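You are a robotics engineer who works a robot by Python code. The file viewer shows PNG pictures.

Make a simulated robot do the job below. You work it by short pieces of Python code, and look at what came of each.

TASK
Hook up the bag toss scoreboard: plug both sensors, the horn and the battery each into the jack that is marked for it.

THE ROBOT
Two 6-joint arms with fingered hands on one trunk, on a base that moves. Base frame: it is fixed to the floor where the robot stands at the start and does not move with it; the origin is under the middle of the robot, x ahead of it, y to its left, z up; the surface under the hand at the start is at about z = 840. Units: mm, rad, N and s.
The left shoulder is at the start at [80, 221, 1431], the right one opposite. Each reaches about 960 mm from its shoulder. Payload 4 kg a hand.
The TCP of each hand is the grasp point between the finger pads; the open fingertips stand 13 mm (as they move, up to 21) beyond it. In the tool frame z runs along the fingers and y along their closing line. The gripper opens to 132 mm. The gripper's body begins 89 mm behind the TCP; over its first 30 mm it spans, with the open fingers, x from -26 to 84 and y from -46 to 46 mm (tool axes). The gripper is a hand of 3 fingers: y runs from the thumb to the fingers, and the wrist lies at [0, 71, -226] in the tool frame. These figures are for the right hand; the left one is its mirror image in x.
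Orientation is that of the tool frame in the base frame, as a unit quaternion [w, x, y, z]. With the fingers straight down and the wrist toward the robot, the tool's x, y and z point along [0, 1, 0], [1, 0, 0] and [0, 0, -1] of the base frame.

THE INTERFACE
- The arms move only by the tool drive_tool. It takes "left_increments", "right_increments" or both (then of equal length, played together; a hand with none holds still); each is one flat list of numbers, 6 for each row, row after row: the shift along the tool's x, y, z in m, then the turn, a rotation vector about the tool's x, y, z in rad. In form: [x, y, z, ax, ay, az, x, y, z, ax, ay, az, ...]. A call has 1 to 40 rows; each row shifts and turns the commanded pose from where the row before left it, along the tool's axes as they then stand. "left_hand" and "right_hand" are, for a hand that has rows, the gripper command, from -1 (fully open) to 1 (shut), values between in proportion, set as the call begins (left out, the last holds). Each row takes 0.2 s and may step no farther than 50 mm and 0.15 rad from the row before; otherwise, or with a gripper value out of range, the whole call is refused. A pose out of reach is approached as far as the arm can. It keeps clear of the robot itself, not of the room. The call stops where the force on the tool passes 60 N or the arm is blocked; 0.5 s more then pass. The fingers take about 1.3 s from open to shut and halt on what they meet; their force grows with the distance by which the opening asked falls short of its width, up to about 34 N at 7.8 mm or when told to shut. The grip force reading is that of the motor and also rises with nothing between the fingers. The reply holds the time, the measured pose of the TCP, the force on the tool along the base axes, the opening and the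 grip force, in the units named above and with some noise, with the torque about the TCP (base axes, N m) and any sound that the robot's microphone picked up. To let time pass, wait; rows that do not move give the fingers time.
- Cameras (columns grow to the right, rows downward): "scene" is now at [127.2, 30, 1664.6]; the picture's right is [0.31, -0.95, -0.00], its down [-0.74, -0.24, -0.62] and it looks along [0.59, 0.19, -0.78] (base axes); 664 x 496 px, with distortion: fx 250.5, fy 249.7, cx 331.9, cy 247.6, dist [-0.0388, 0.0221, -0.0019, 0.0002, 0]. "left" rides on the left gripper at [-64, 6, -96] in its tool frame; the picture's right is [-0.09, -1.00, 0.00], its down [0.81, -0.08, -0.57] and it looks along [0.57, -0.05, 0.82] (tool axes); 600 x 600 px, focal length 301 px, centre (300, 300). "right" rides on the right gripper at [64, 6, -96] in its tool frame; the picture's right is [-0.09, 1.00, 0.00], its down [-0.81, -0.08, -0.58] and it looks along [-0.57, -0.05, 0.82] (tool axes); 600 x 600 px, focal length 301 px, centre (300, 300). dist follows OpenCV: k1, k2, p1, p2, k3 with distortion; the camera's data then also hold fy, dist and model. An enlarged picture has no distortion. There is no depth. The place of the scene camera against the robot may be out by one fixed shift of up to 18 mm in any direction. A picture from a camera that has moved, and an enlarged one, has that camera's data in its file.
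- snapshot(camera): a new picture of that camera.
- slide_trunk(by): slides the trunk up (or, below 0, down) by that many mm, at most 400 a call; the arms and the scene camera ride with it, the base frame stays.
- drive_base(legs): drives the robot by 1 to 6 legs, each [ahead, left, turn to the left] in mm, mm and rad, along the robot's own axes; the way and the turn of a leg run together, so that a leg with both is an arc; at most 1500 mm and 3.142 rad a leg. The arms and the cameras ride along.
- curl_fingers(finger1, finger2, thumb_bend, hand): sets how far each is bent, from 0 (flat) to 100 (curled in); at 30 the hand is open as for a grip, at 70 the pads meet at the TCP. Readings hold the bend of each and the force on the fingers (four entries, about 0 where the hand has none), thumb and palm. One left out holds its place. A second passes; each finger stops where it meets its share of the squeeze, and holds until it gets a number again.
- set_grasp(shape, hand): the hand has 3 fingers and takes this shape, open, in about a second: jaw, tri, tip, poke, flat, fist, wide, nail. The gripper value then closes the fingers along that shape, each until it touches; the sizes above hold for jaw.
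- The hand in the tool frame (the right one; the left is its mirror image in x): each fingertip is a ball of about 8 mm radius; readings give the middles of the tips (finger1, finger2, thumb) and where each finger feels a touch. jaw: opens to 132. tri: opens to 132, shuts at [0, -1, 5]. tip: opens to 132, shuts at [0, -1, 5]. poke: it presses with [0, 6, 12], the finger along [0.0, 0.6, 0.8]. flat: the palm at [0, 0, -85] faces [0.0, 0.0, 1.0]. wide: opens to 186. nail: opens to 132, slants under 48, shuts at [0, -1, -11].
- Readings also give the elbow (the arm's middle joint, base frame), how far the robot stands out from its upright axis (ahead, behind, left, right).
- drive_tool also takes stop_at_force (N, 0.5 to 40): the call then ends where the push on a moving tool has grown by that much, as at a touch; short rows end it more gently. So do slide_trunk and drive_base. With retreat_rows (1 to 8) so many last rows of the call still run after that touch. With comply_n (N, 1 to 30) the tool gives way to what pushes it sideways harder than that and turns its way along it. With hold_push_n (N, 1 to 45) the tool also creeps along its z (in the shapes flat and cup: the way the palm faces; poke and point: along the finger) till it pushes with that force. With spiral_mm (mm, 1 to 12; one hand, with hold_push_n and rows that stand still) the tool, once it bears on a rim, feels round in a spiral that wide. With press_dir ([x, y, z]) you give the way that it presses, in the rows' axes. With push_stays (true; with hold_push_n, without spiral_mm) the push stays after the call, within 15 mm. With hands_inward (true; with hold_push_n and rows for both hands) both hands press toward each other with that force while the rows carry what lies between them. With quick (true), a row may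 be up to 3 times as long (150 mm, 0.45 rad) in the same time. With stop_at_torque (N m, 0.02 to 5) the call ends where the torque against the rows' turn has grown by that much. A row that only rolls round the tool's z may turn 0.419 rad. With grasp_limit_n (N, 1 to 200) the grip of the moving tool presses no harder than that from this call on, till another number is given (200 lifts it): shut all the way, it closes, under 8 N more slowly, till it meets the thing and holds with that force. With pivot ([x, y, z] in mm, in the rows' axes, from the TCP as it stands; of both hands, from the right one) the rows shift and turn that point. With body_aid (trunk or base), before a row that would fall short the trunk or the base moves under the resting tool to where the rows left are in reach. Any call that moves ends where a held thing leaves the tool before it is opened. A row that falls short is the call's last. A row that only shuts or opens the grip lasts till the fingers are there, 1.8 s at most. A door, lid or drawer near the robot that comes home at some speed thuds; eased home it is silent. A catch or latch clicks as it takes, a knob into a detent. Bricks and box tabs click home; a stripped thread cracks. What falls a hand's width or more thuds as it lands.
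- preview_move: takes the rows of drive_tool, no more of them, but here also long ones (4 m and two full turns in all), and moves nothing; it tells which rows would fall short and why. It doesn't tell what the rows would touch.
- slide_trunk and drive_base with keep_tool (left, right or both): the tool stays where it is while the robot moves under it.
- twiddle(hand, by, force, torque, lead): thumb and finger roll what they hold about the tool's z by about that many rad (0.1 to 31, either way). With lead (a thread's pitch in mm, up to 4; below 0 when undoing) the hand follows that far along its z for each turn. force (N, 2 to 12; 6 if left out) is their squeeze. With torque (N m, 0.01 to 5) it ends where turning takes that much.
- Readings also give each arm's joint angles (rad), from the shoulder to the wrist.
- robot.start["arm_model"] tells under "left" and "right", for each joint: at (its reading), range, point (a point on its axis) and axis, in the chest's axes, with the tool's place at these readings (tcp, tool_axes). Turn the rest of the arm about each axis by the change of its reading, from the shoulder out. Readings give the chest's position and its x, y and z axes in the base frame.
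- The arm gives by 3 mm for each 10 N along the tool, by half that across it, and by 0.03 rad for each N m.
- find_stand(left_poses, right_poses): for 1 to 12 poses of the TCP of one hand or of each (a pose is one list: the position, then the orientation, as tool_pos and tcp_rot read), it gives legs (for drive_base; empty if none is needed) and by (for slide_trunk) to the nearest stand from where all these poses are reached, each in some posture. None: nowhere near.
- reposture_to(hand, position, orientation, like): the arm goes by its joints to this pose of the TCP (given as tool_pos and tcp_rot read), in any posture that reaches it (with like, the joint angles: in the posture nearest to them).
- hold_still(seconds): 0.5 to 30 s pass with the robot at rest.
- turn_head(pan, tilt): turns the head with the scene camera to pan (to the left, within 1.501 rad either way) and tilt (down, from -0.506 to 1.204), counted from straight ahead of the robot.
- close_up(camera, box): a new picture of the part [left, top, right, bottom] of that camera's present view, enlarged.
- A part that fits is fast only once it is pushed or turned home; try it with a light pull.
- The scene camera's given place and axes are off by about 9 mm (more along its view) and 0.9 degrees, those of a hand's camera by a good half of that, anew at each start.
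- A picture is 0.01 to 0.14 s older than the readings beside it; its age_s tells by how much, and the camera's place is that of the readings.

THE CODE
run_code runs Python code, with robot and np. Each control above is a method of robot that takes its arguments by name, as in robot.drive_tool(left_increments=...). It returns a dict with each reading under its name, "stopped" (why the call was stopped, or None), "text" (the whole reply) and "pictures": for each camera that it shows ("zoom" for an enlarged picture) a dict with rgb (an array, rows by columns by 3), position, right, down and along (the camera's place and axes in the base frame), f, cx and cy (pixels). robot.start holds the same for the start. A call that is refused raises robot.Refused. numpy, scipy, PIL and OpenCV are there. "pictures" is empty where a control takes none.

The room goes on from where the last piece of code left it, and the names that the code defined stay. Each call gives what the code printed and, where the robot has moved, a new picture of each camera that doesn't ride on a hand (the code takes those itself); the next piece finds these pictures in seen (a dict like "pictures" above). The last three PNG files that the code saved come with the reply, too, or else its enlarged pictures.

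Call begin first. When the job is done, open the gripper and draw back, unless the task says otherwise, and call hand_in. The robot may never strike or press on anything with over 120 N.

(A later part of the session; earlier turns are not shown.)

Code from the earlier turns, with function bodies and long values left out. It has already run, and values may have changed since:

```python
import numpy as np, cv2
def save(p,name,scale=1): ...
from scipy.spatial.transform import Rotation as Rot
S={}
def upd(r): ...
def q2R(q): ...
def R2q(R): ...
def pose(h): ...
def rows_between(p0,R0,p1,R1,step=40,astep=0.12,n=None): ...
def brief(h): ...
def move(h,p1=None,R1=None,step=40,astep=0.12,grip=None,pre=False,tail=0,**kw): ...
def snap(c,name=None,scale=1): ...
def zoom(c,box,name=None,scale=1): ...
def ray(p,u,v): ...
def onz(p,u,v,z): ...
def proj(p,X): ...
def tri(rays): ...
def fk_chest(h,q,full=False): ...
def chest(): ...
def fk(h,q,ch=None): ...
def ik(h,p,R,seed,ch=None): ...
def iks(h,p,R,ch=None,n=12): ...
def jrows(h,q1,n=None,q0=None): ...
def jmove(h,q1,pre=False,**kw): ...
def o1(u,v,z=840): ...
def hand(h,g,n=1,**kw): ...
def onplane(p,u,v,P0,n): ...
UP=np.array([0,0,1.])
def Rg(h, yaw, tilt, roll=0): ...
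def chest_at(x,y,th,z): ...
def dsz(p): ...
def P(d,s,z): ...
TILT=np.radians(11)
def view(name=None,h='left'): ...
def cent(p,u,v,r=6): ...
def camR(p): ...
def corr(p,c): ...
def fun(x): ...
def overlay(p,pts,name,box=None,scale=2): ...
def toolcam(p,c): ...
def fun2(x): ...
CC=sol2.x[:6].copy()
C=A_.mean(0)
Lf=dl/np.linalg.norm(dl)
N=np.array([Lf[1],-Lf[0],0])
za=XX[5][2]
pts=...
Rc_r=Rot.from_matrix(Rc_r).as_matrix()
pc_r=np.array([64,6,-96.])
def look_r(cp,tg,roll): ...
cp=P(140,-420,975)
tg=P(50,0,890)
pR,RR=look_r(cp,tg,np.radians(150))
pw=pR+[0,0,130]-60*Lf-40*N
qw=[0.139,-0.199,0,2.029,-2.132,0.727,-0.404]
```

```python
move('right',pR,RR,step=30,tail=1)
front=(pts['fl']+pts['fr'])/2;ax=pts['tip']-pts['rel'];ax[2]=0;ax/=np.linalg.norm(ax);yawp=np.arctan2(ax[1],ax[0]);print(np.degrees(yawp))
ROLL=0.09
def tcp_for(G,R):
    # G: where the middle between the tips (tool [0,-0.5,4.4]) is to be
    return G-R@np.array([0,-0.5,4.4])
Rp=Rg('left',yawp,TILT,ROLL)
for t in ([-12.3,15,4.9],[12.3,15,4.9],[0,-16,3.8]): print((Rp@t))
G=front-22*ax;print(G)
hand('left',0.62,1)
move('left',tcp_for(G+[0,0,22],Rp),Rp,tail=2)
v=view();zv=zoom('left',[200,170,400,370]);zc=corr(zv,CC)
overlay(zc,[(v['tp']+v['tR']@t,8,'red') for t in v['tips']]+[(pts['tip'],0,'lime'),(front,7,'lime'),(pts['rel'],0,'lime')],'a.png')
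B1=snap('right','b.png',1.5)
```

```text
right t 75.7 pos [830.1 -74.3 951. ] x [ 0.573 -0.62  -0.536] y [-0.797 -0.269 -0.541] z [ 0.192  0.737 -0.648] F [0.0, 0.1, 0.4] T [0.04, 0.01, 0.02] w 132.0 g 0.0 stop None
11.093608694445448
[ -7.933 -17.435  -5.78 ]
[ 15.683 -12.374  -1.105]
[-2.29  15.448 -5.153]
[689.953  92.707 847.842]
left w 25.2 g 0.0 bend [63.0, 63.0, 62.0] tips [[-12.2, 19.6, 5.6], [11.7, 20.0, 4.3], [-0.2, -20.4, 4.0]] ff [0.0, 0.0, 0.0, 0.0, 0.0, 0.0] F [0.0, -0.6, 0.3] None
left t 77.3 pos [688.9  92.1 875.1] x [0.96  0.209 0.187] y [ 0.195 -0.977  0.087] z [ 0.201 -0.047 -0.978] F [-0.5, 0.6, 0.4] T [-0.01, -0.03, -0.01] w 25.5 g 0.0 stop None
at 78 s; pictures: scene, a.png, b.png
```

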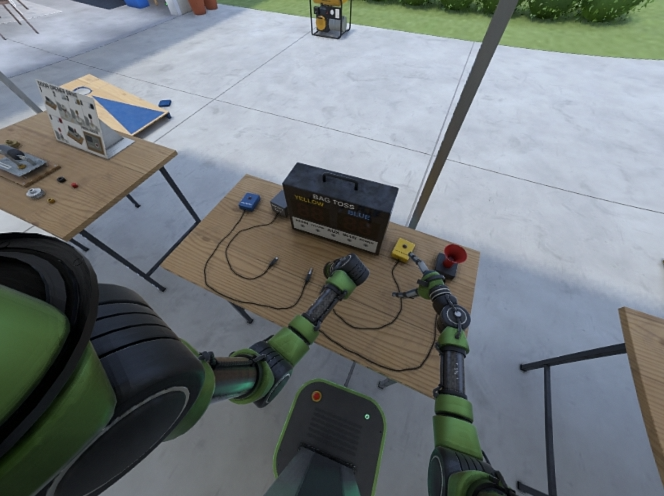

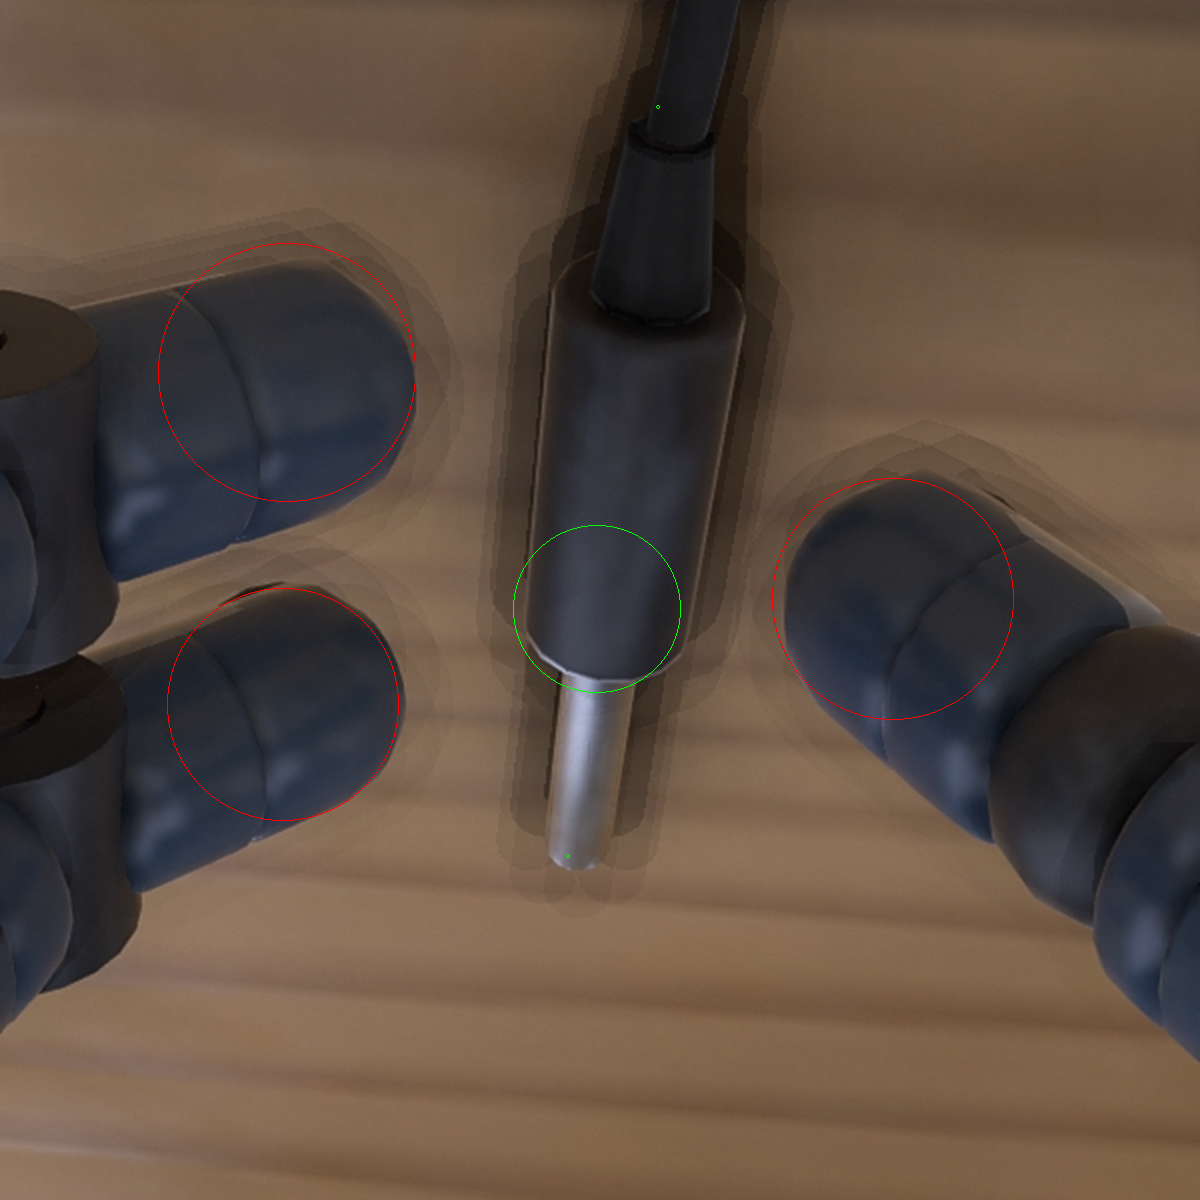

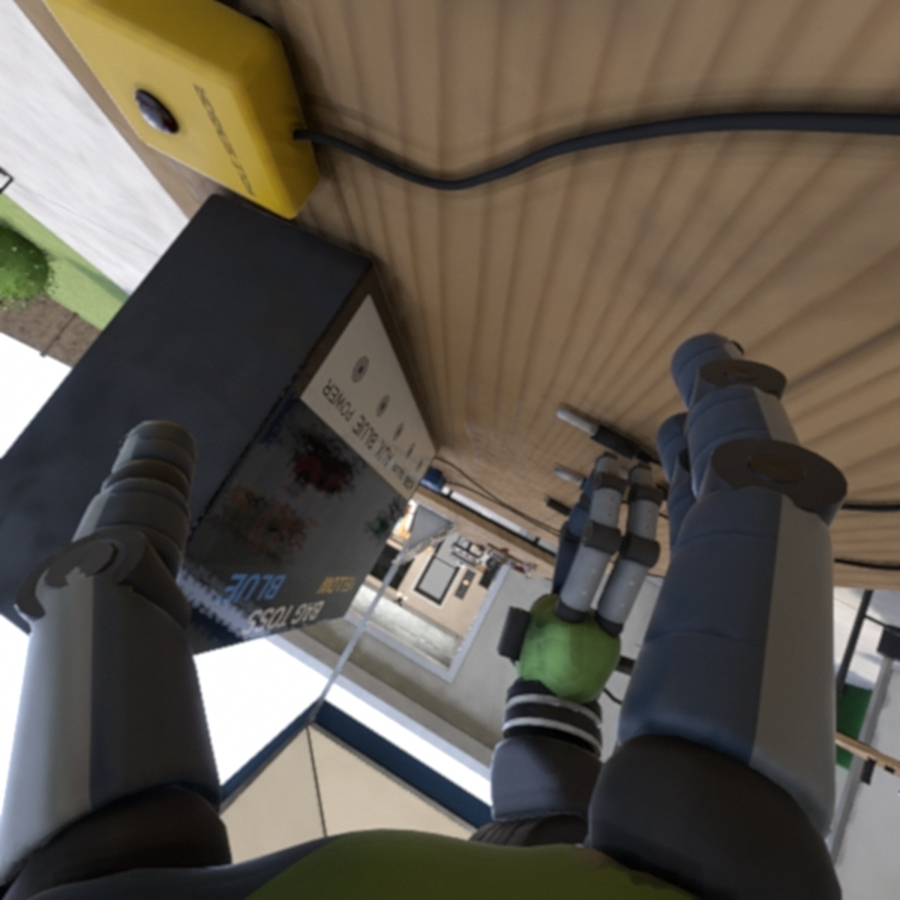

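```python
def upright(p,f=None,size=800,tg=None):
    # re-project picture p as an upright view looking at pixel centre / target
    h,w=p['rgb'].shape[:2]
    a=ray(p,w/2,h/2)[1] if tg is None else (tg-p['position'])/np.linalg.norm(tg-p['position'])
    rt=np.cross(a,UP);rt/=np.linalg.norm(rt);dn=np.cross(a,rt)
    f=f or p['f']*size/w
    K0=np.array([[p['f'],0,p['cx']-.5],[0,p['f'],p['cy']-.5],[0,0,1]]);K1=np.array([[f,0,size/2-.5],[0,f,size/2-.5],[0,0,1]])
    H=K1@np.c_[rt,dn,a].T@camR(p)@np.linalg.inv(K0)
    im=cv2.warpPerspective(np.asarray(p['rgb']).astype(np.uint8),H,(size,size),flags=cv2.INTER_CUBIC)
    return dict(rgb=im,position=p['position'],right=rt,down=dn,along=a,f=f,cx=size/2,cy=size/2)
tp,tR=pose('left')
for uv,y in [((498,652),10),((510,608),10),((505,715),15),((492,770),35),((493,812),50),((600,770),35),((617,660),5),((607,456),20),((640,468),20)]:
    X=onplane(B1,uv[0]/1.5,uv[1]/1.5,tp+tR[:,1]*y,tR[:,1]);print(uv,tR.T@(X-tp),dsz(X)-dsz(tp))
z_=zoom('right',[280,240,500,600]);save(z_,'a.png',1.5)
z2=zoom('scene',[300,225,400,325]);save(z2,'b.png',1.3)
```

```text
(498, 652) [  50.711   10.    -131.116] [-25.166  -1.821 138.659]
(510, 608) [  51.629   10.    -102.965] [-30.955  -5.037 111.283]
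(505, 715) [  36.322   15.    -163.625] [ -4.777  -1.354 168.204]
(492, 770) [  39.275   35.    -186.365] [ -0.818 -18.94  192.718]
(493, 812) [  36.209   50.    -198.561] [  6.451 -31.998 205.359]
(600, 770) [ -18.488   35.    -166.907] [ 52.07  -13.793 162.859]
(617, 660) [ -24.395    5.    -112.627] [ 44.065  10.552 106.075]
(607, 456) [22.595 20.     9.342] [-20.753 -23.598  -3.204]
(640, 468) [ 0.239 20.     8.604] [  1.154 -20.695  -6.668]
at 78 s; pictures: a.png, b.png
```

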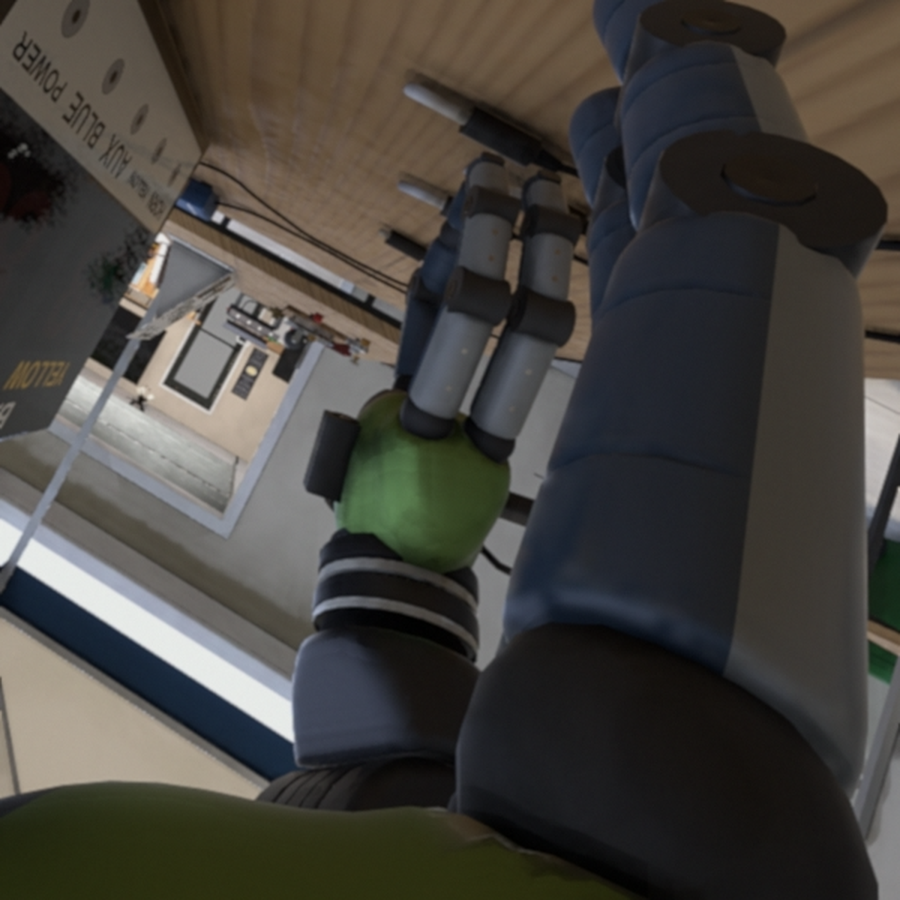

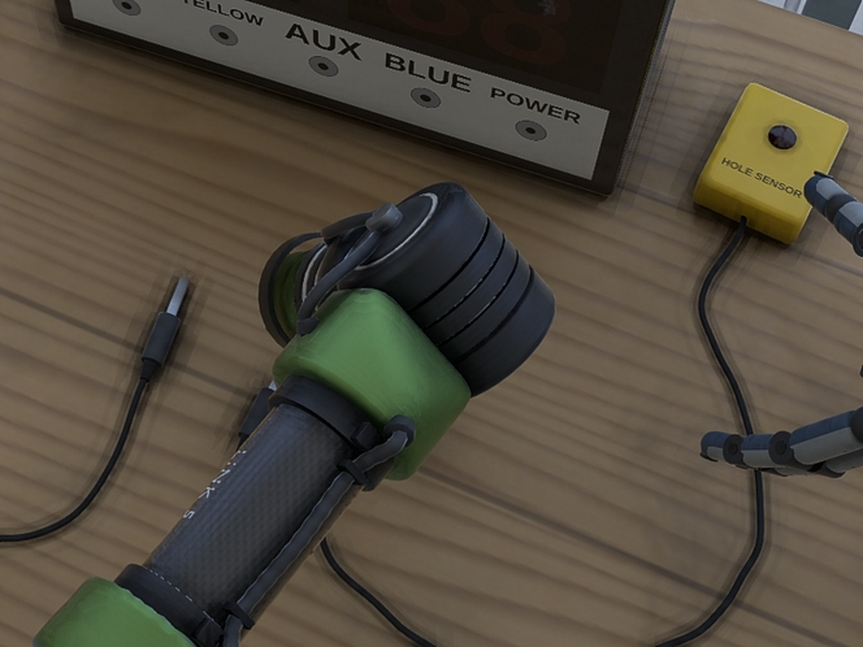

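```python
TILT=np.radians(12)
def plug_from(zc,px,za,sc=2):
    pts={k:onz(zc,u/sc,w/sc,za) for k,(u,w) in px.items()}
    front=(pts['fl']+pts['fr'])/2;rear=(pts['rl']+pts['rr'])/2
    ax=pts['tip']-pts['rel'];ax[2]=0;ax/=np.linalg.norm(ax)
    print('front',front,'rear',rear,'yaw',np.degrees(np.arctan2(ax[1],ax[0])),'len',np.linalg.norm(front-rear),'pin',np.linalg.norm(pts['tip']-front),'dia',np.linalg.norm(pts['fl']-pts['fr']),np.linalg.norm(pts['rl']-pts['rr']))
    return front,rear,ax
front,rear,ax=plug_from(zc,dict(tip=(574,866),fl=(527,630),fr=(686,645),rl=(552,295),rr=(746,312),rel=(672,125)),za)
yawp=np.arctan2(ax[1],ax[0]);Rp=Rg('left',yawp,TILT,ROLL)
G=front-21.5*ax
move('left',tcp_for(G+[0,0,10],Rp),Rp,tail=1)
move('left',tcp_for(G+[0,0,-4],Rp),Rp,step=1.5,stop_at_force=2.5)
print(S['left_finger forces'])
v=view();zv=zoom('left',[200,200,400,400],'a.png',1.5)
```

```text
front [714.297  98.591 847.842] rear [682.464  92.374 847.842] yaw 10.782924040308865 len 32.434248776023324 pin 29.933681604328207 dia 13.593777000341117 14.042482180397958
left t 78.8 pos [693.9  94.6 860.8] x [0.958 0.2   0.206] y [ 0.184 -0.978  0.096] z [ 0.221 -0.054 -0.974] F [-0.1, -0.3, 0.0] T [0.0, -0.01, 0.01] w 25.5 g 0.2 stop None
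left t 80.5 pos [692.2  93.4 857.1] x [0.958 0.195 0.21 ] y [ 0.181 -0.98   0.084] z [ 0.222 -0.043 -0.974] F [-0.1, 0.3, 1.5] T [0.03, -0.02, -0.02] w 25.5 g 0.0 stop stopped in row 6 (left hand): the force on the tool changed by as much as was asked; the commanded pose now lies on the row's line, as far along as the tool got
[0.1, 0.1, 0.0, 0.0, 0.8, 0.1]
at 81 s; pictures: scene, a.png
```

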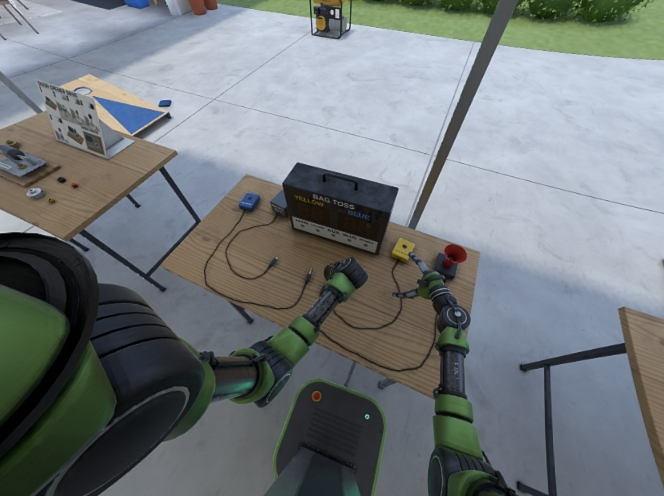

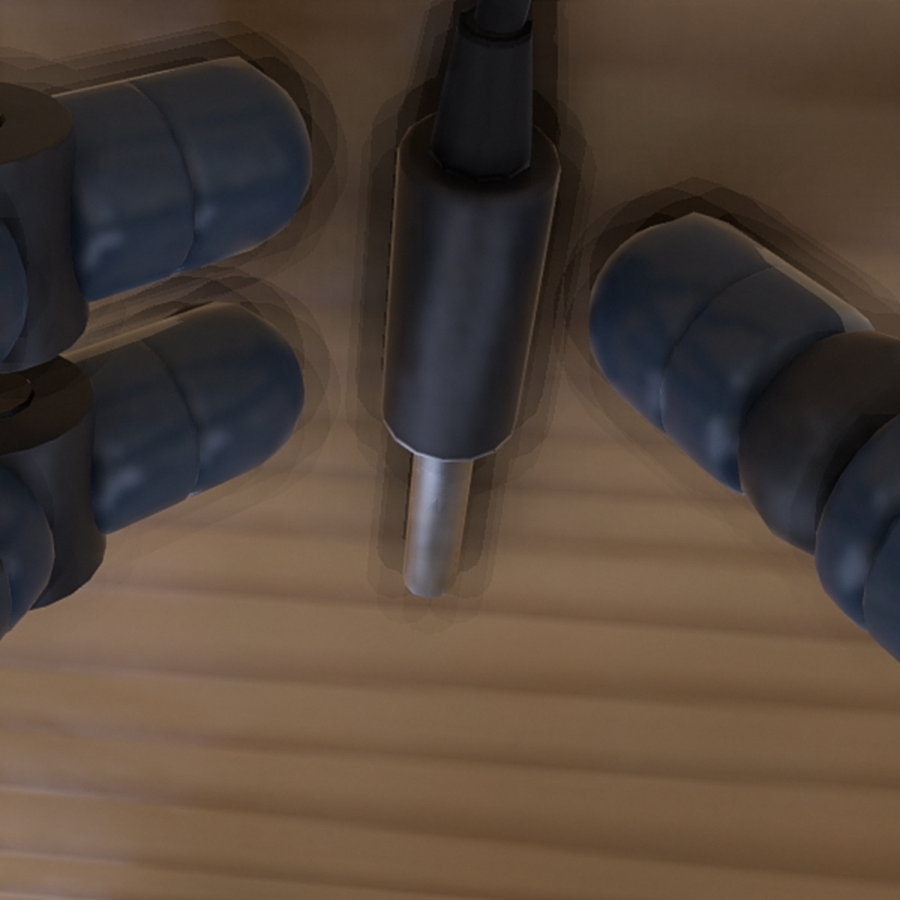

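```python
p_,R_=pose('left')
move('left',p_-R_[:,1]*1.2,R_)
hand('left',1.0,3,grasp_limit_n=10)
brief('left')
v=view();zv=zoom('left',[200,200,400,400],'a.png',1.5)
def side(X,half=45,name='b.png'):
    p=snap('right');u=proj(p,X);z_=zoom('right',[u[0]-half,u[1]-half,u[0]+half,u[1]+half]);up=upright(z_,size=800);save(up,name);return up
sd=side(pose('left')[0]+20*N)
```

```text
left t 81.6 pos [692.5  94.4 857.4] x [0.958 0.197 0.209] y [ 0.183 -0.98   0.084] z [ 0.222 -0.042 -0.974] F [0.0, -0.8, 1.5] T [-0.02, 0.01, -0.01] w 24.9 g 0.0 stop None
left w 8.3 g 10.1 bend [67.0, 69.0, 68.0] tips [[-12.6, 12.6, 5.4], [11.9, 10.2, 3.5], [-0.4, -11.0, 2.1]] ff [4.6, 3.4, 0.0, 0.0, 7.6, 0.1] F [-0.7, -0.1, 0.5] None
left t 83.2 pos [692.3  94.5 857.3] x [0.957 0.197 0.211] y [ 0.183 -0.979  0.086] z [ 0.224 -0.044 -0.974] F [-0.7, -0.1, 0.5] T [0.02, -0.02, -0.02] w 8.3 g 10.1 stop None
at 84 s; pictures: scene, a.png, b.png
```

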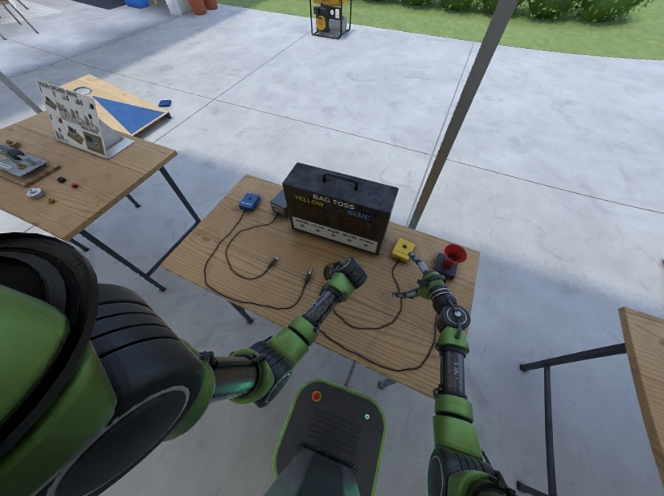

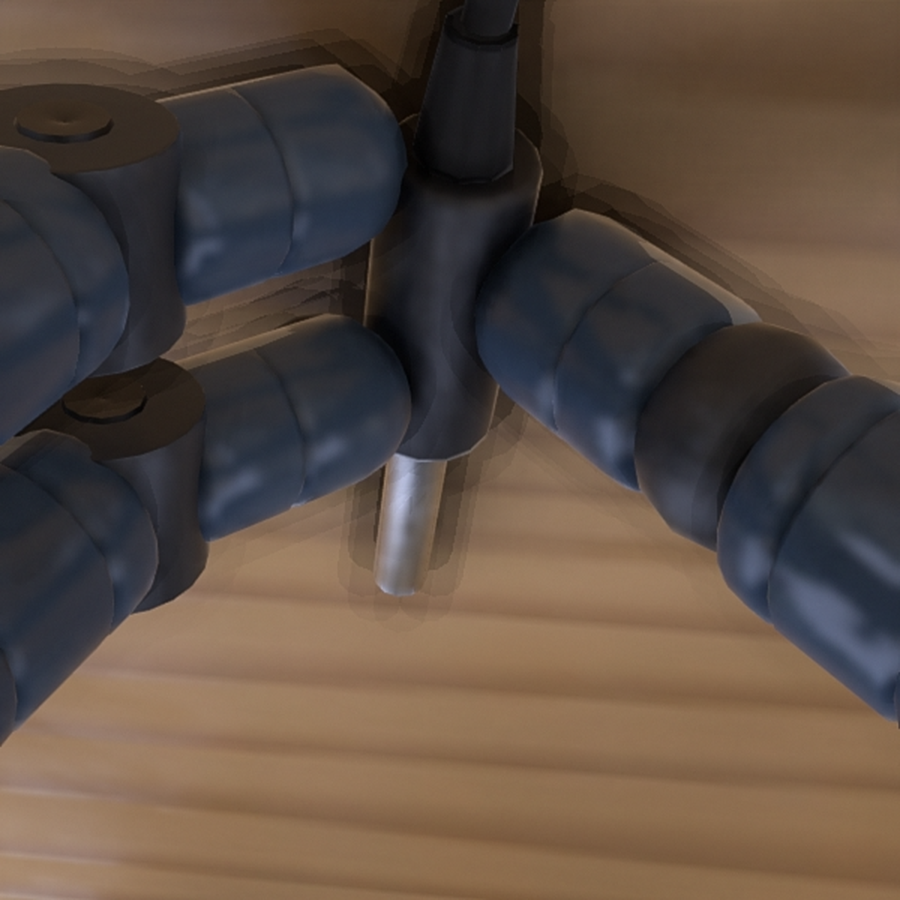

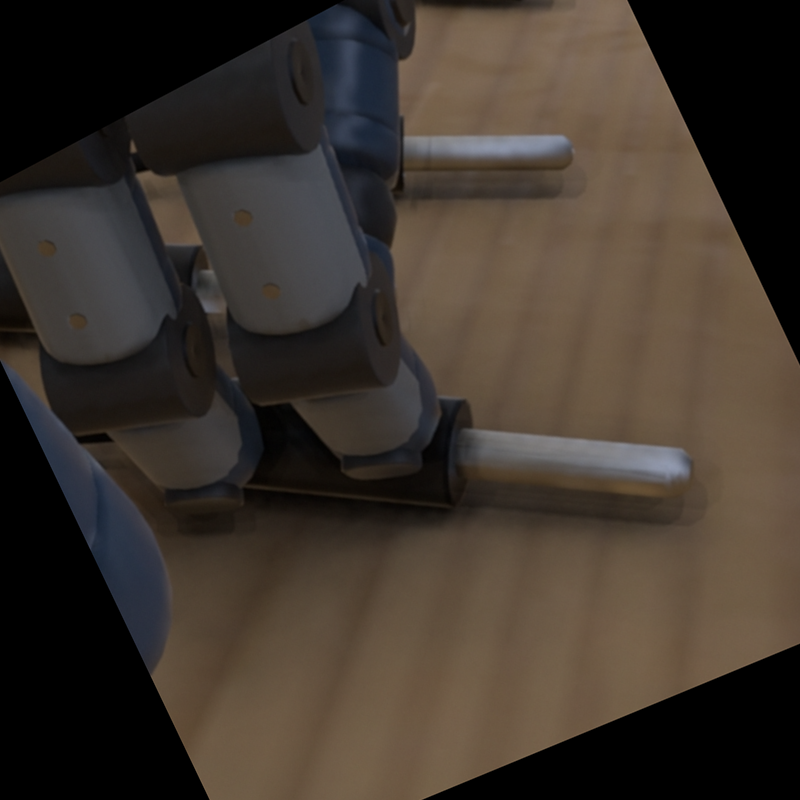

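```python
hand('left',0.62,2)
p_,R_=pose('left')
move('left',p_+[0,0,45],R_,step=15)
upd(robot.set_grasp(shape='nail',hand='left'))
hand('left',0.6,2)
v=view();zv=zoom('left',[170,130,430,390],'a.png',1.5)
sd=side(pose('left')[0]+10*N,50)
```

```text
left w 26.2 g 0.1 bend [63.0, 62.0, 62.0] tips [[-12.1, 20.2, 5.7], [12.0, 20.8, 5.7], [-0.4, -21.2, 3.6]] ff [0.0, 0.1, 0.1, 0.1, 0.1, 0.0] F [-0.7, -0.5, 0.9] None
left t 86.2 pos [691.9  94.6 901.1] x [0.958 0.197 0.209] y [ 0.183 -0.979  0.086] z [ 0.222 -0.044 -0.974] F [0.9, 0.5, 0.4] T [-0.01, -0.02, -0.02] w 25.9 g 0.0 stop None
left w 26.9 g 0.1 bend [68.0, 68.0, 48.0] tips [[-12.1, 20.6, -11.0], [12.2, 21.0, -10.5], [-1.2, -20.8, -12.7]] ff [0.1, 0.0, 0.0, 0.0, 0.1, 0.0] F [0.1, 0.3, 0.4] None
at 90 s; pictures: scene, a.png, b.png
```

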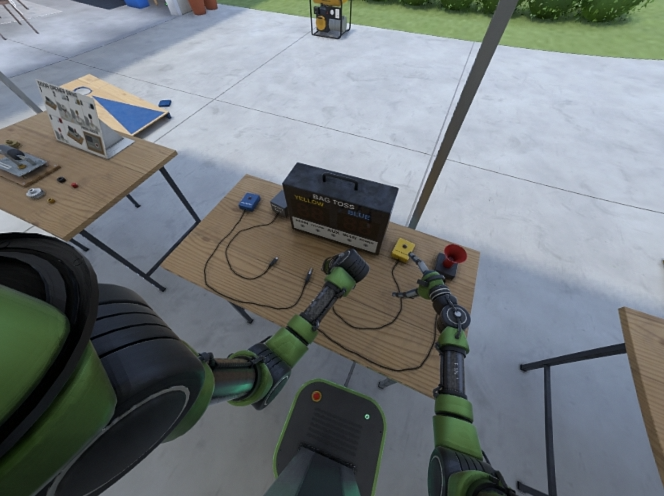

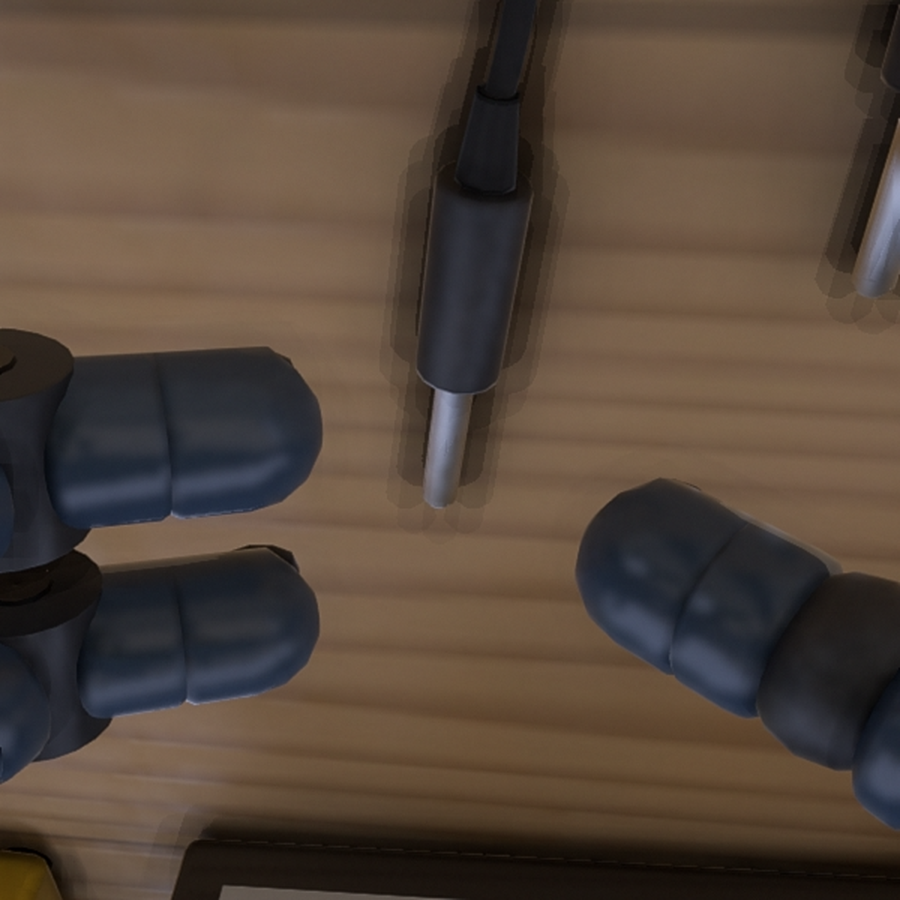

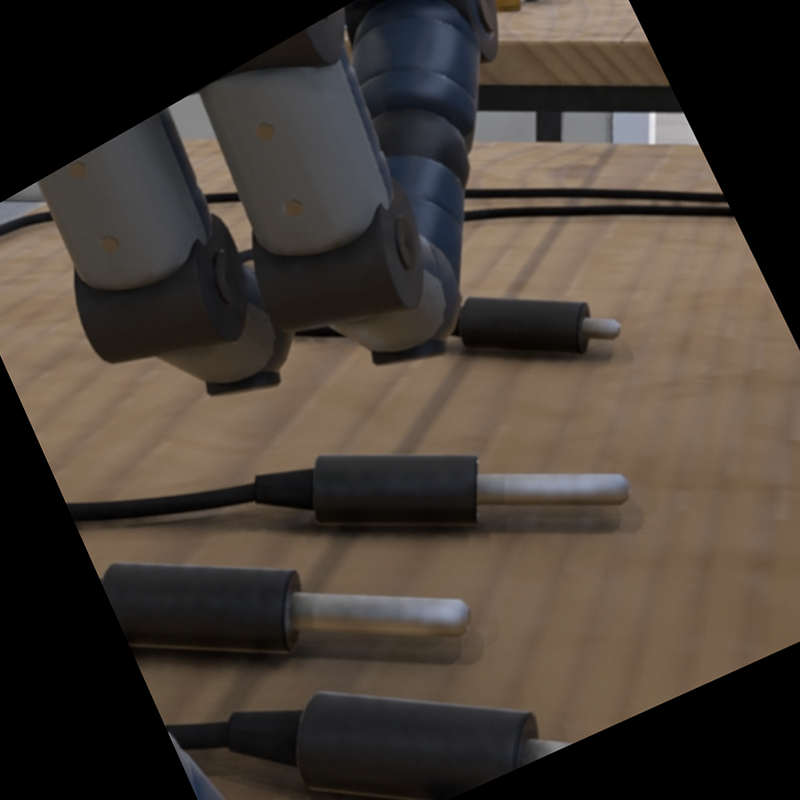

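```python
zc=corr(zv,CC)
front,rear,ax=plug_from(zc,dict(tip=(439,504),fl=(417,362),fr=(499,371),rl=(433,181),rr=(532,190),rel=(498,84)),za,sc=1.5)
TG=np.array([0,-0.3,-11.5])
def tcp_for(G,R): return G-R@TG
yawp=np.arctan2(ax[1],ax[0]);Rp=Rg('left',yawp,np.radians(11),0.07)
G=front-20.5*ax
move('left',tcp_for(G+[0,0,12],Rp),Rp,step=15,tail=1)
move('left',tcp_for(G+[0,0,-4],Rp),Rp,step=1.5,stop_at_force=2.5)
print(S['left_finger forces'],pose('left')[0]+pose('left')[1]@TG)
def down_t(h='left'): return [float(x) for x in pose(h)[1].T@(-UP)]
r=hand('left',0.6,6,hold_push_n=4,press_dir=down_t());brief('left')
print(pose('left')[0]+pose('left')[1]@TG)
v=view();zv=zoom('left',[200,200,400,400],'a.png',1.5)
sd=side(pose('left')[0]+20*N+[0,0,10])
```

```text
front [712.755  97.221 847.842] rear [682.343  92.159 847.842] yaw 9.213704302327178 len 30.83036639663291 pin 30.682215599338885 dia 13.394413865682061 13.975963212668532
left t 91.2 pos [692.7  93.6 848.4] x [0.966 0.178 0.189] y [ 0.167 -0.983  0.073] z [ 0.199 -0.038 -0.979] F [-0.4, 0.4, -0.2] T [0.0, 0.0, 0.0] w 25.6 g 0.0 stop None
left t 93.5 pos [697.   91.7 841.3] x [0.968 0.168 0.186] y [ 0.157 -0.985  0.073] z [ 0.195 -0.042 -0.98 ] F [-0.7, 0.7, 0.1] T [-0.01, -0.02, -0.01] w 25.9 g 0.0 stop stopped in row 9 (left hand): the force on the tool changed by as much as was asked; the commanded pose now lies on the row's line, as far along as the tool got
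[0.0, 0.1, 0.1, 0.0, 0.3, 0.1] [694.71   92.476 852.547]
left w 25.4 g 0.1 bend [67.0, 67.0, 48.0] tips [[-12.4, 21.8, -9.4], [11.5, 21.7, -10.7], [0.9, -21.5, -10.7]] ff [0.0, 0.0, 0.1, 0.0, 4.1, 0.0] F [1.2, 0.1, 3.6] None
left t 94.8 pos [695.7  92.9 840.4] x [0.967 0.168 0.19 ] y [ 0.157 -0.985  0.072] z [ 0.199 -0.039 -0.979] F [1.2, 0.1, 3.6] T [0.05, 0.04, -0.02] w 25.4 g 0.1 stop None
[693.364  93.649 851.639]
at 95 s; pictures: scene, a.png, b.png
```

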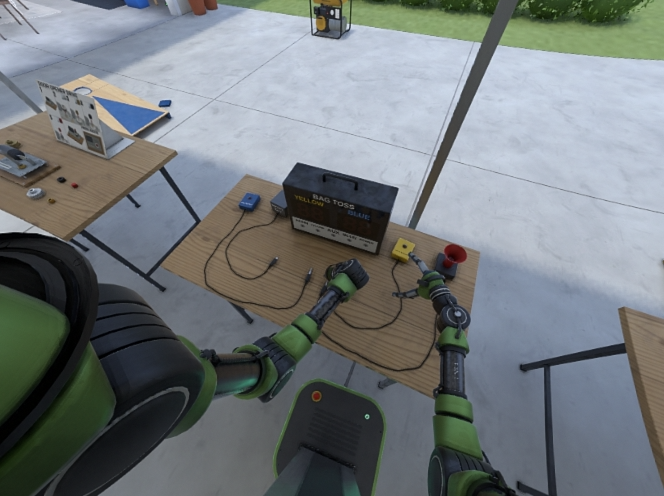

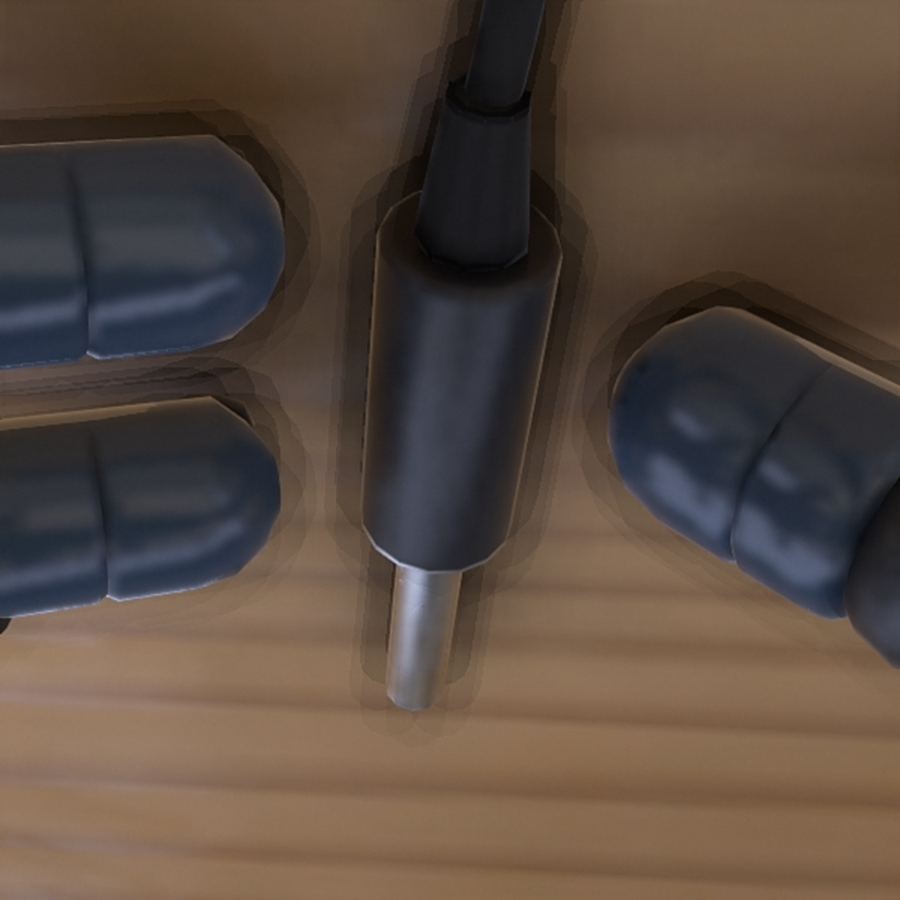

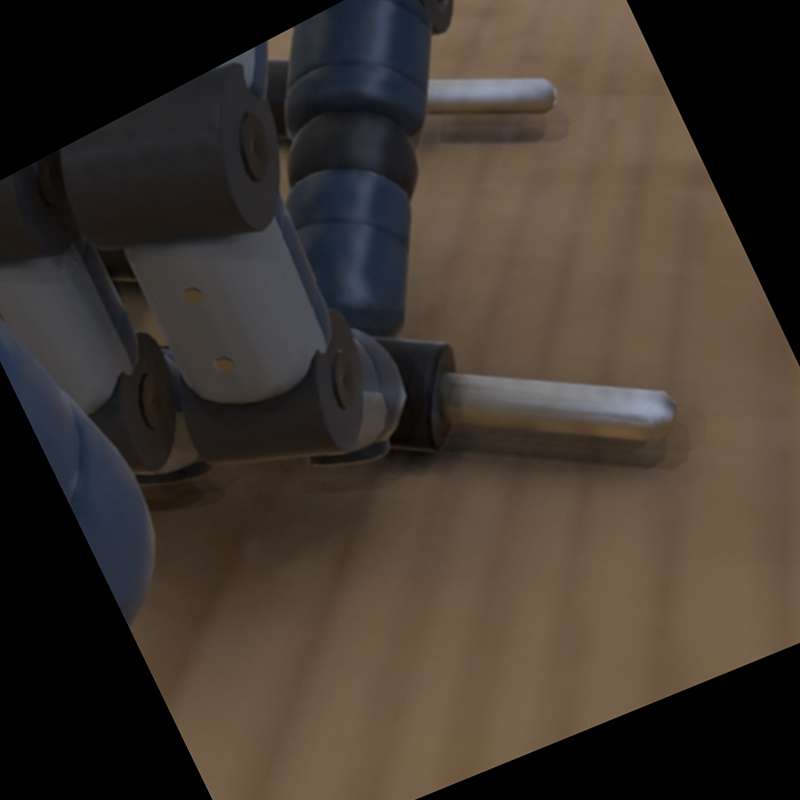

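```python
Rp=Rg('left',yawp+0.01,np.radians(11),0.025)
p_,R_=pose('left');th=p_+R_@[0,-21.5,-11]
move('left',th-Rp@[0,-21.5,-11]+[0,0,0.5],Rp)
r=hand('left',0.6,6,hold_push_n=5,press_dir=down_t());brief('left')
r=hand('left',1.0,8,hold_push_n=4,press_dir=down_t(),grasp_limit_n=6);brief('left')
def tipsw(h='left'):
    p_,R_=pose(h);return np.array([p_+R_@t for t in S[h+'_fingertips']])
print(tipsw())
v=view();zv=zoom('left',[200,200,400,400],'a.png',1.5)
sd=side(pose('left')[0]+20*N+[0,0,10])
```

```text
left t 96.2 pos [696.   92.5 840.6] x [0.967 0.169 0.19 ] y [ 0.168 -0.986  0.024] z [ 0.191  0.008 -0.982] F [-0.1, -0.2, 4.0] T [0.06, 0.03, 0.05] w 25.2 g 0.0 stop None
left w 26.2 g 0.0 bend [67.0, 67.0, 48.0] tips [[-11.8, 21.3, -10.6], [11.5, 21.7, -10.7], [0.3, -23.1, -12.0]] ff [0.1, 0.0, 0.1, 0.0, 4.3, 0.0] F [0.4, -1.3, 4.7] None
left t 97.5 pos [696.   92.4 840.5] x [0.967 0.169 0.19 ] y [ 0.168 -0.986  0.022] z [ 0.191  0.01  -0.982] F [0.4, -1.3, 4.7] T [0.06, 0.06, 0.0] w 26.2 g 0.0 stop None
left w 10.4 g 5.8 bend [73.0, 73.0, 53.0] tips [[-12.8, 11.6, -11.1], [12.7, 12.2, -10.7], [0.6, -14.0, -13.6]] ff [5.5, 2.8, 0.0, 0.1, 6.1, 0.1] F [-0.3, -1.7, 4.0] None
left t 99.3 pos [696.   92.9 839.5] x [0.967 0.168 0.189] y [ 0.165 -0.986  0.028] z [ 0.191  0.004 -0.982] F [-0.3, -1.7, 4.0] T [0.0, 0.05, 0.03] w 10.4 g 5.8 stop None
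[[683.411  79.27  848.296]
 [708.257  82.958 852.749]
 [691.661 106.745 852.57 ]]
at 100 s; pictures: scene, a.png, b.png
```

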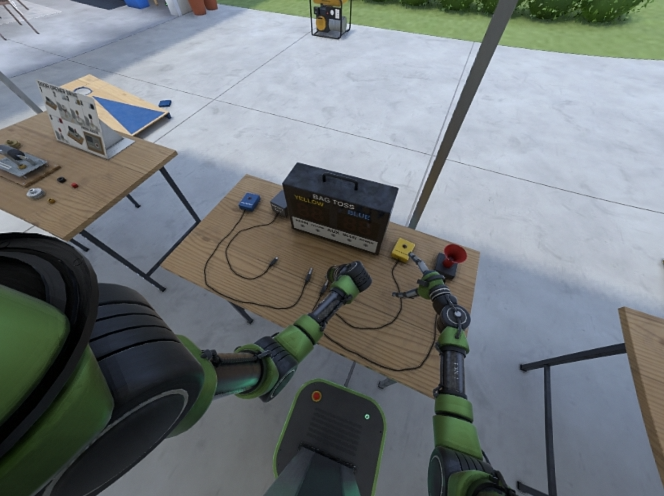

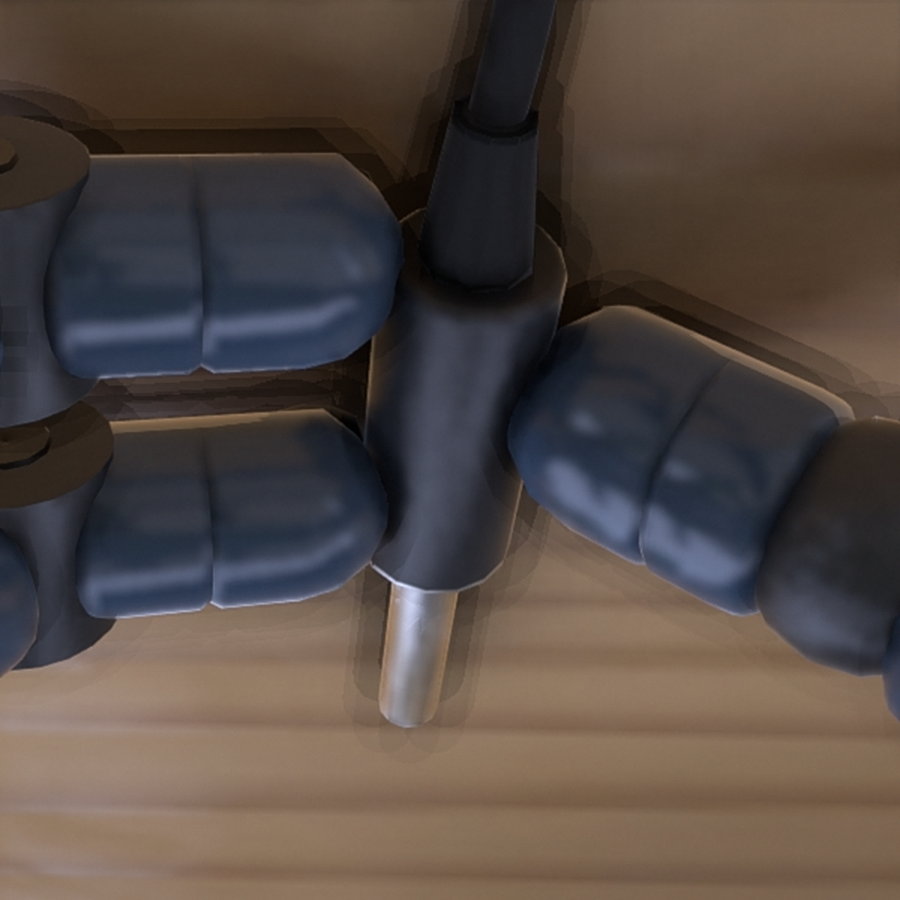

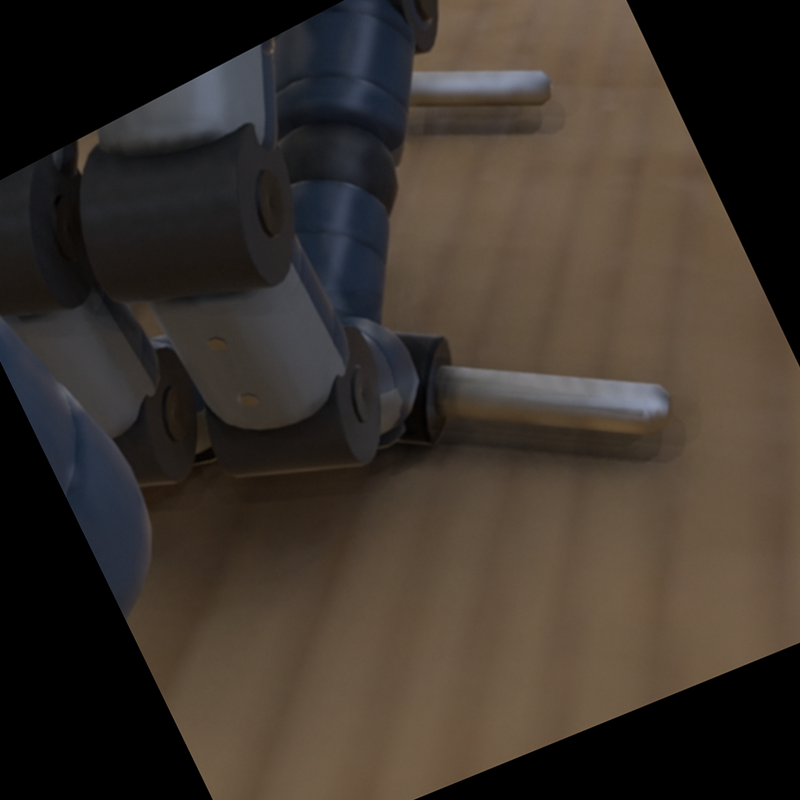

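```python
r=hand('left',1.0,4,hold_push_n=4,press_dir=down_t(),grasp_limit_n=14);brief('left')
p_,R_=pose('left')
move('left',p_+[0,0,28],R_,step=6,tail=2)
print(S['left_fingertips'],S['left_finger forces'])
v=view();zv=zoom('left',[200,200,400,400],'a.png',1.5)
sd=side(pose('left')[0]+20*N+[0,0,10])
```

```text
left w 10.0 g 14.3 bend [73.0, 73.0, 54.0] tips [[-12.2, 12.2, -12.5], [12.7, 12.2, -10.7], [-0.1, -13.1, -13.0]] ff [8.1, 5.8, 0.1, 0.0, 11.0, 0.0] F [-0.2, -0.7, 3.2] None
left t 100.8 pos [696.1  93.2 839.2] x [0.967 0.168 0.189] y [ 0.165 -0.986  0.028] z [ 0.191  0.004 -0.982] F [-0.2, -0.7, 3.2] T [0.0, 0.08, 0.01] w 10.0 g 14.3 stop None
left t 102.7 pos [696.4  93.4 865.1] x [0.966 0.169 0.194] y [ 0.168 -0.986  0.025] z [ 0.195  0.009 -0.981] F [-0.6, -0.5, -0.4] T [0.02, -0.01, 0.0] w 9.9 g 14.3 stop None
[[-12.0, 11.8, -11.9], [12.7, 12.2, -10.7], [-0.1, -13.1, -13.0]] [5.6, 5.1, 0.0, 0.1, 10.4, 0.0]
at 103 s; pictures: scene, a.png, b.png
```

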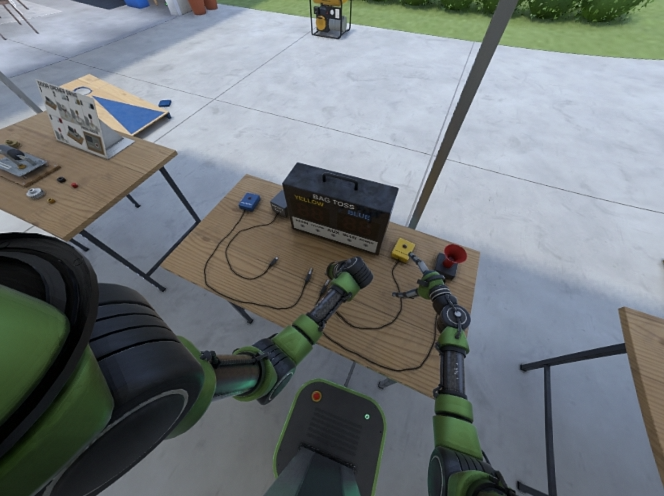

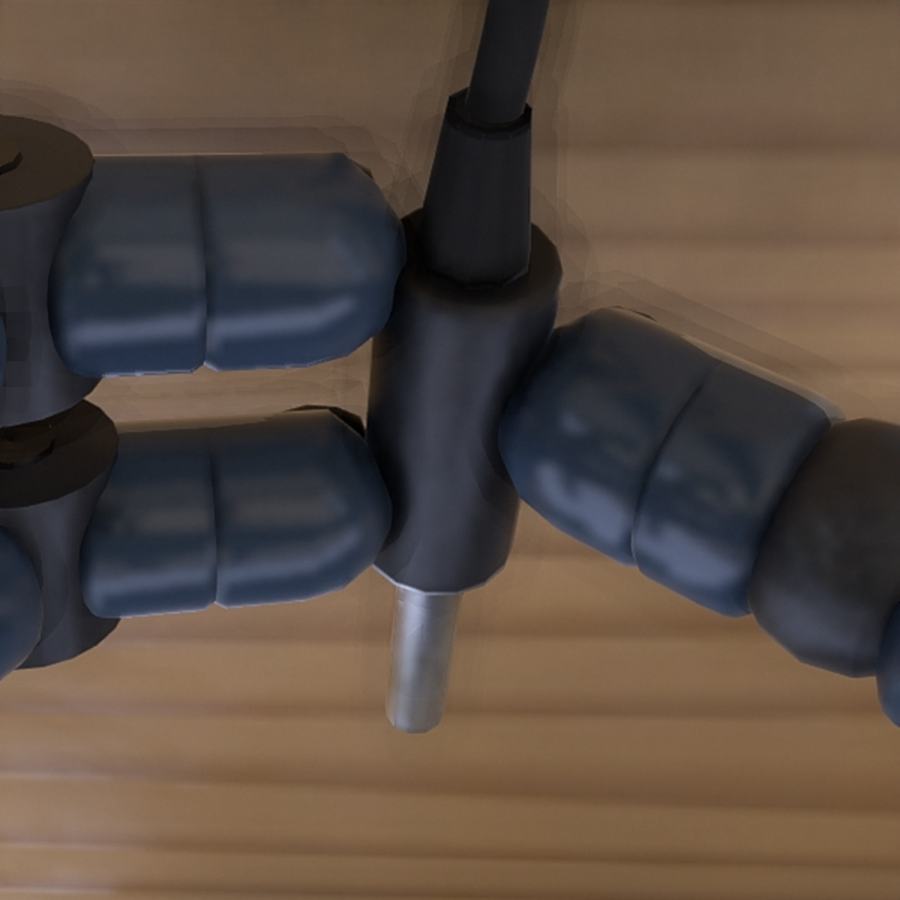

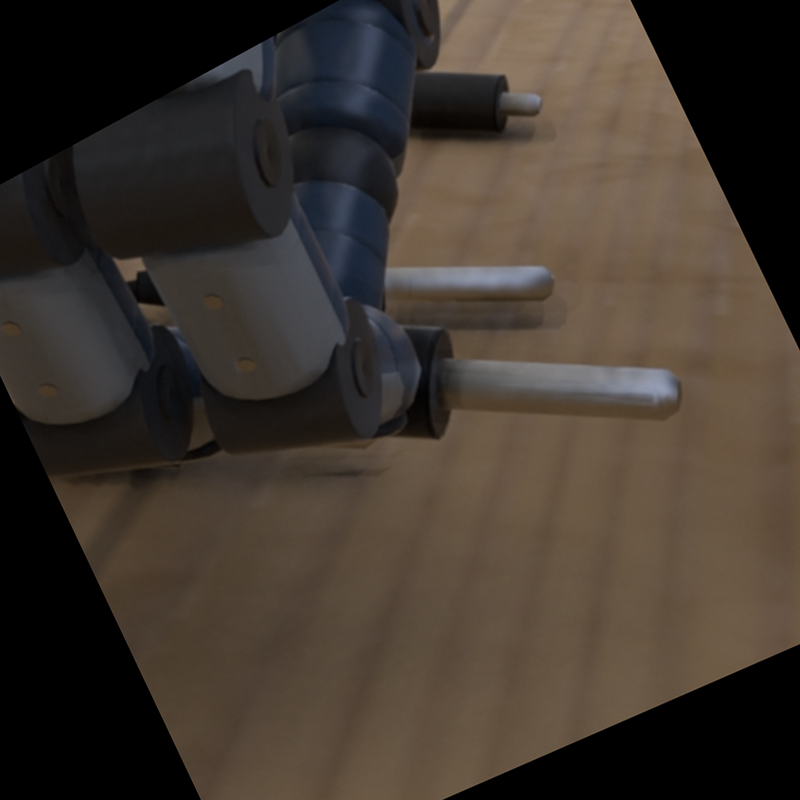

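```python
def in_tool(zv,px,Rgrasp,h,sc=1.5):
    # points on the plug axis, assuming it lies h mm above the TCP in the (level) plane it had on the table
    tc=toolcam(zv,CC);nrm=Rgrasp.T@UP
    return {k:onplane(tc,u/sc,w/sc,nrm*h,nrm) for k,(u,w) in px.items()}
Rgr=pose('left')[1]
it=in_tool(zv,dict(tip=(414,727),rel=(490,104),rr=(562,272)),Rgr,8.3);print(it)
def plugR(a_t,tiltroll):
    # tool rotation that turns tool-frame direction a_t to N, staying near tiltroll
    a=tiltroll@a_t;v=np.cross(a,N);return Rot.from_rotvec(v/np.linalg.norm(v)*np.arcsin(np.linalg.norm(v))).as_matrix()@tiltroll
tip_t=it['tip'];a_t=it['tip']-it['rel'];a_t/=np.linalg.norm(a_t);print(a_t)
Ri=plugR(a_t,Rgr)
def tipmove(d,s_,z_,R=None,**kw):
    R=Ri if R is None else R
    return move('left',P(d,s_,z_)-R@tip_t,R,**kw)
zj=C[2]
tipmove(60,-100,zj+8,step=20)
tipmove(45,70.3,zj+4,step=20)
tipmove(22,70.3,zj,step=12,tail=2)
v=view();zv=zoom('left',[200,250,400,450],'a.png',1.5)
sd=side(pose('left')[0]+40*N+[0,0,10],40)
```

```text
{'tip': array([50.985, -1.001,  1.575]), 'rel': array([-25.551,  -0.847, -13.527]), 'rr': array([-12.152,  -7.701, -11.054])}
[ 0.981 -0.002  0.194]
left t 104.4 pos [762.3 122.2 891.5] x [0.923 0.337 0.187] y [ 0.338 -0.941  0.027] z [ 0.185  0.039 -0.982] F [-0.2, -0.2, 0.1] T [0.0, 0.02, -0.01] w 9.4 g 14.3 stop None
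left t 107.4 pos [716.3 286.1 889.2] x [0.923 0.331 0.198] y [ 0.335 -0.942  0.014] z [ 0.191  0.053 -0.98 ] F [-0.1, 0.6, -0.4] T [0.03, 0.04, 0.0] w 9.4 g 14.1 stop None
left t 108.5 pos [741.2 295.8 884. ] x [0.925 0.327 0.192] y [ 0.329 -0.944  0.025] z [ 0.189  0.04  -0.981] F [0.8, -0.1, -0.7] T [0.0, 0.01, 0.0] w 9.4 g 13.8 stop None
at 109 s; pictures: scene, a.png, b.png
```

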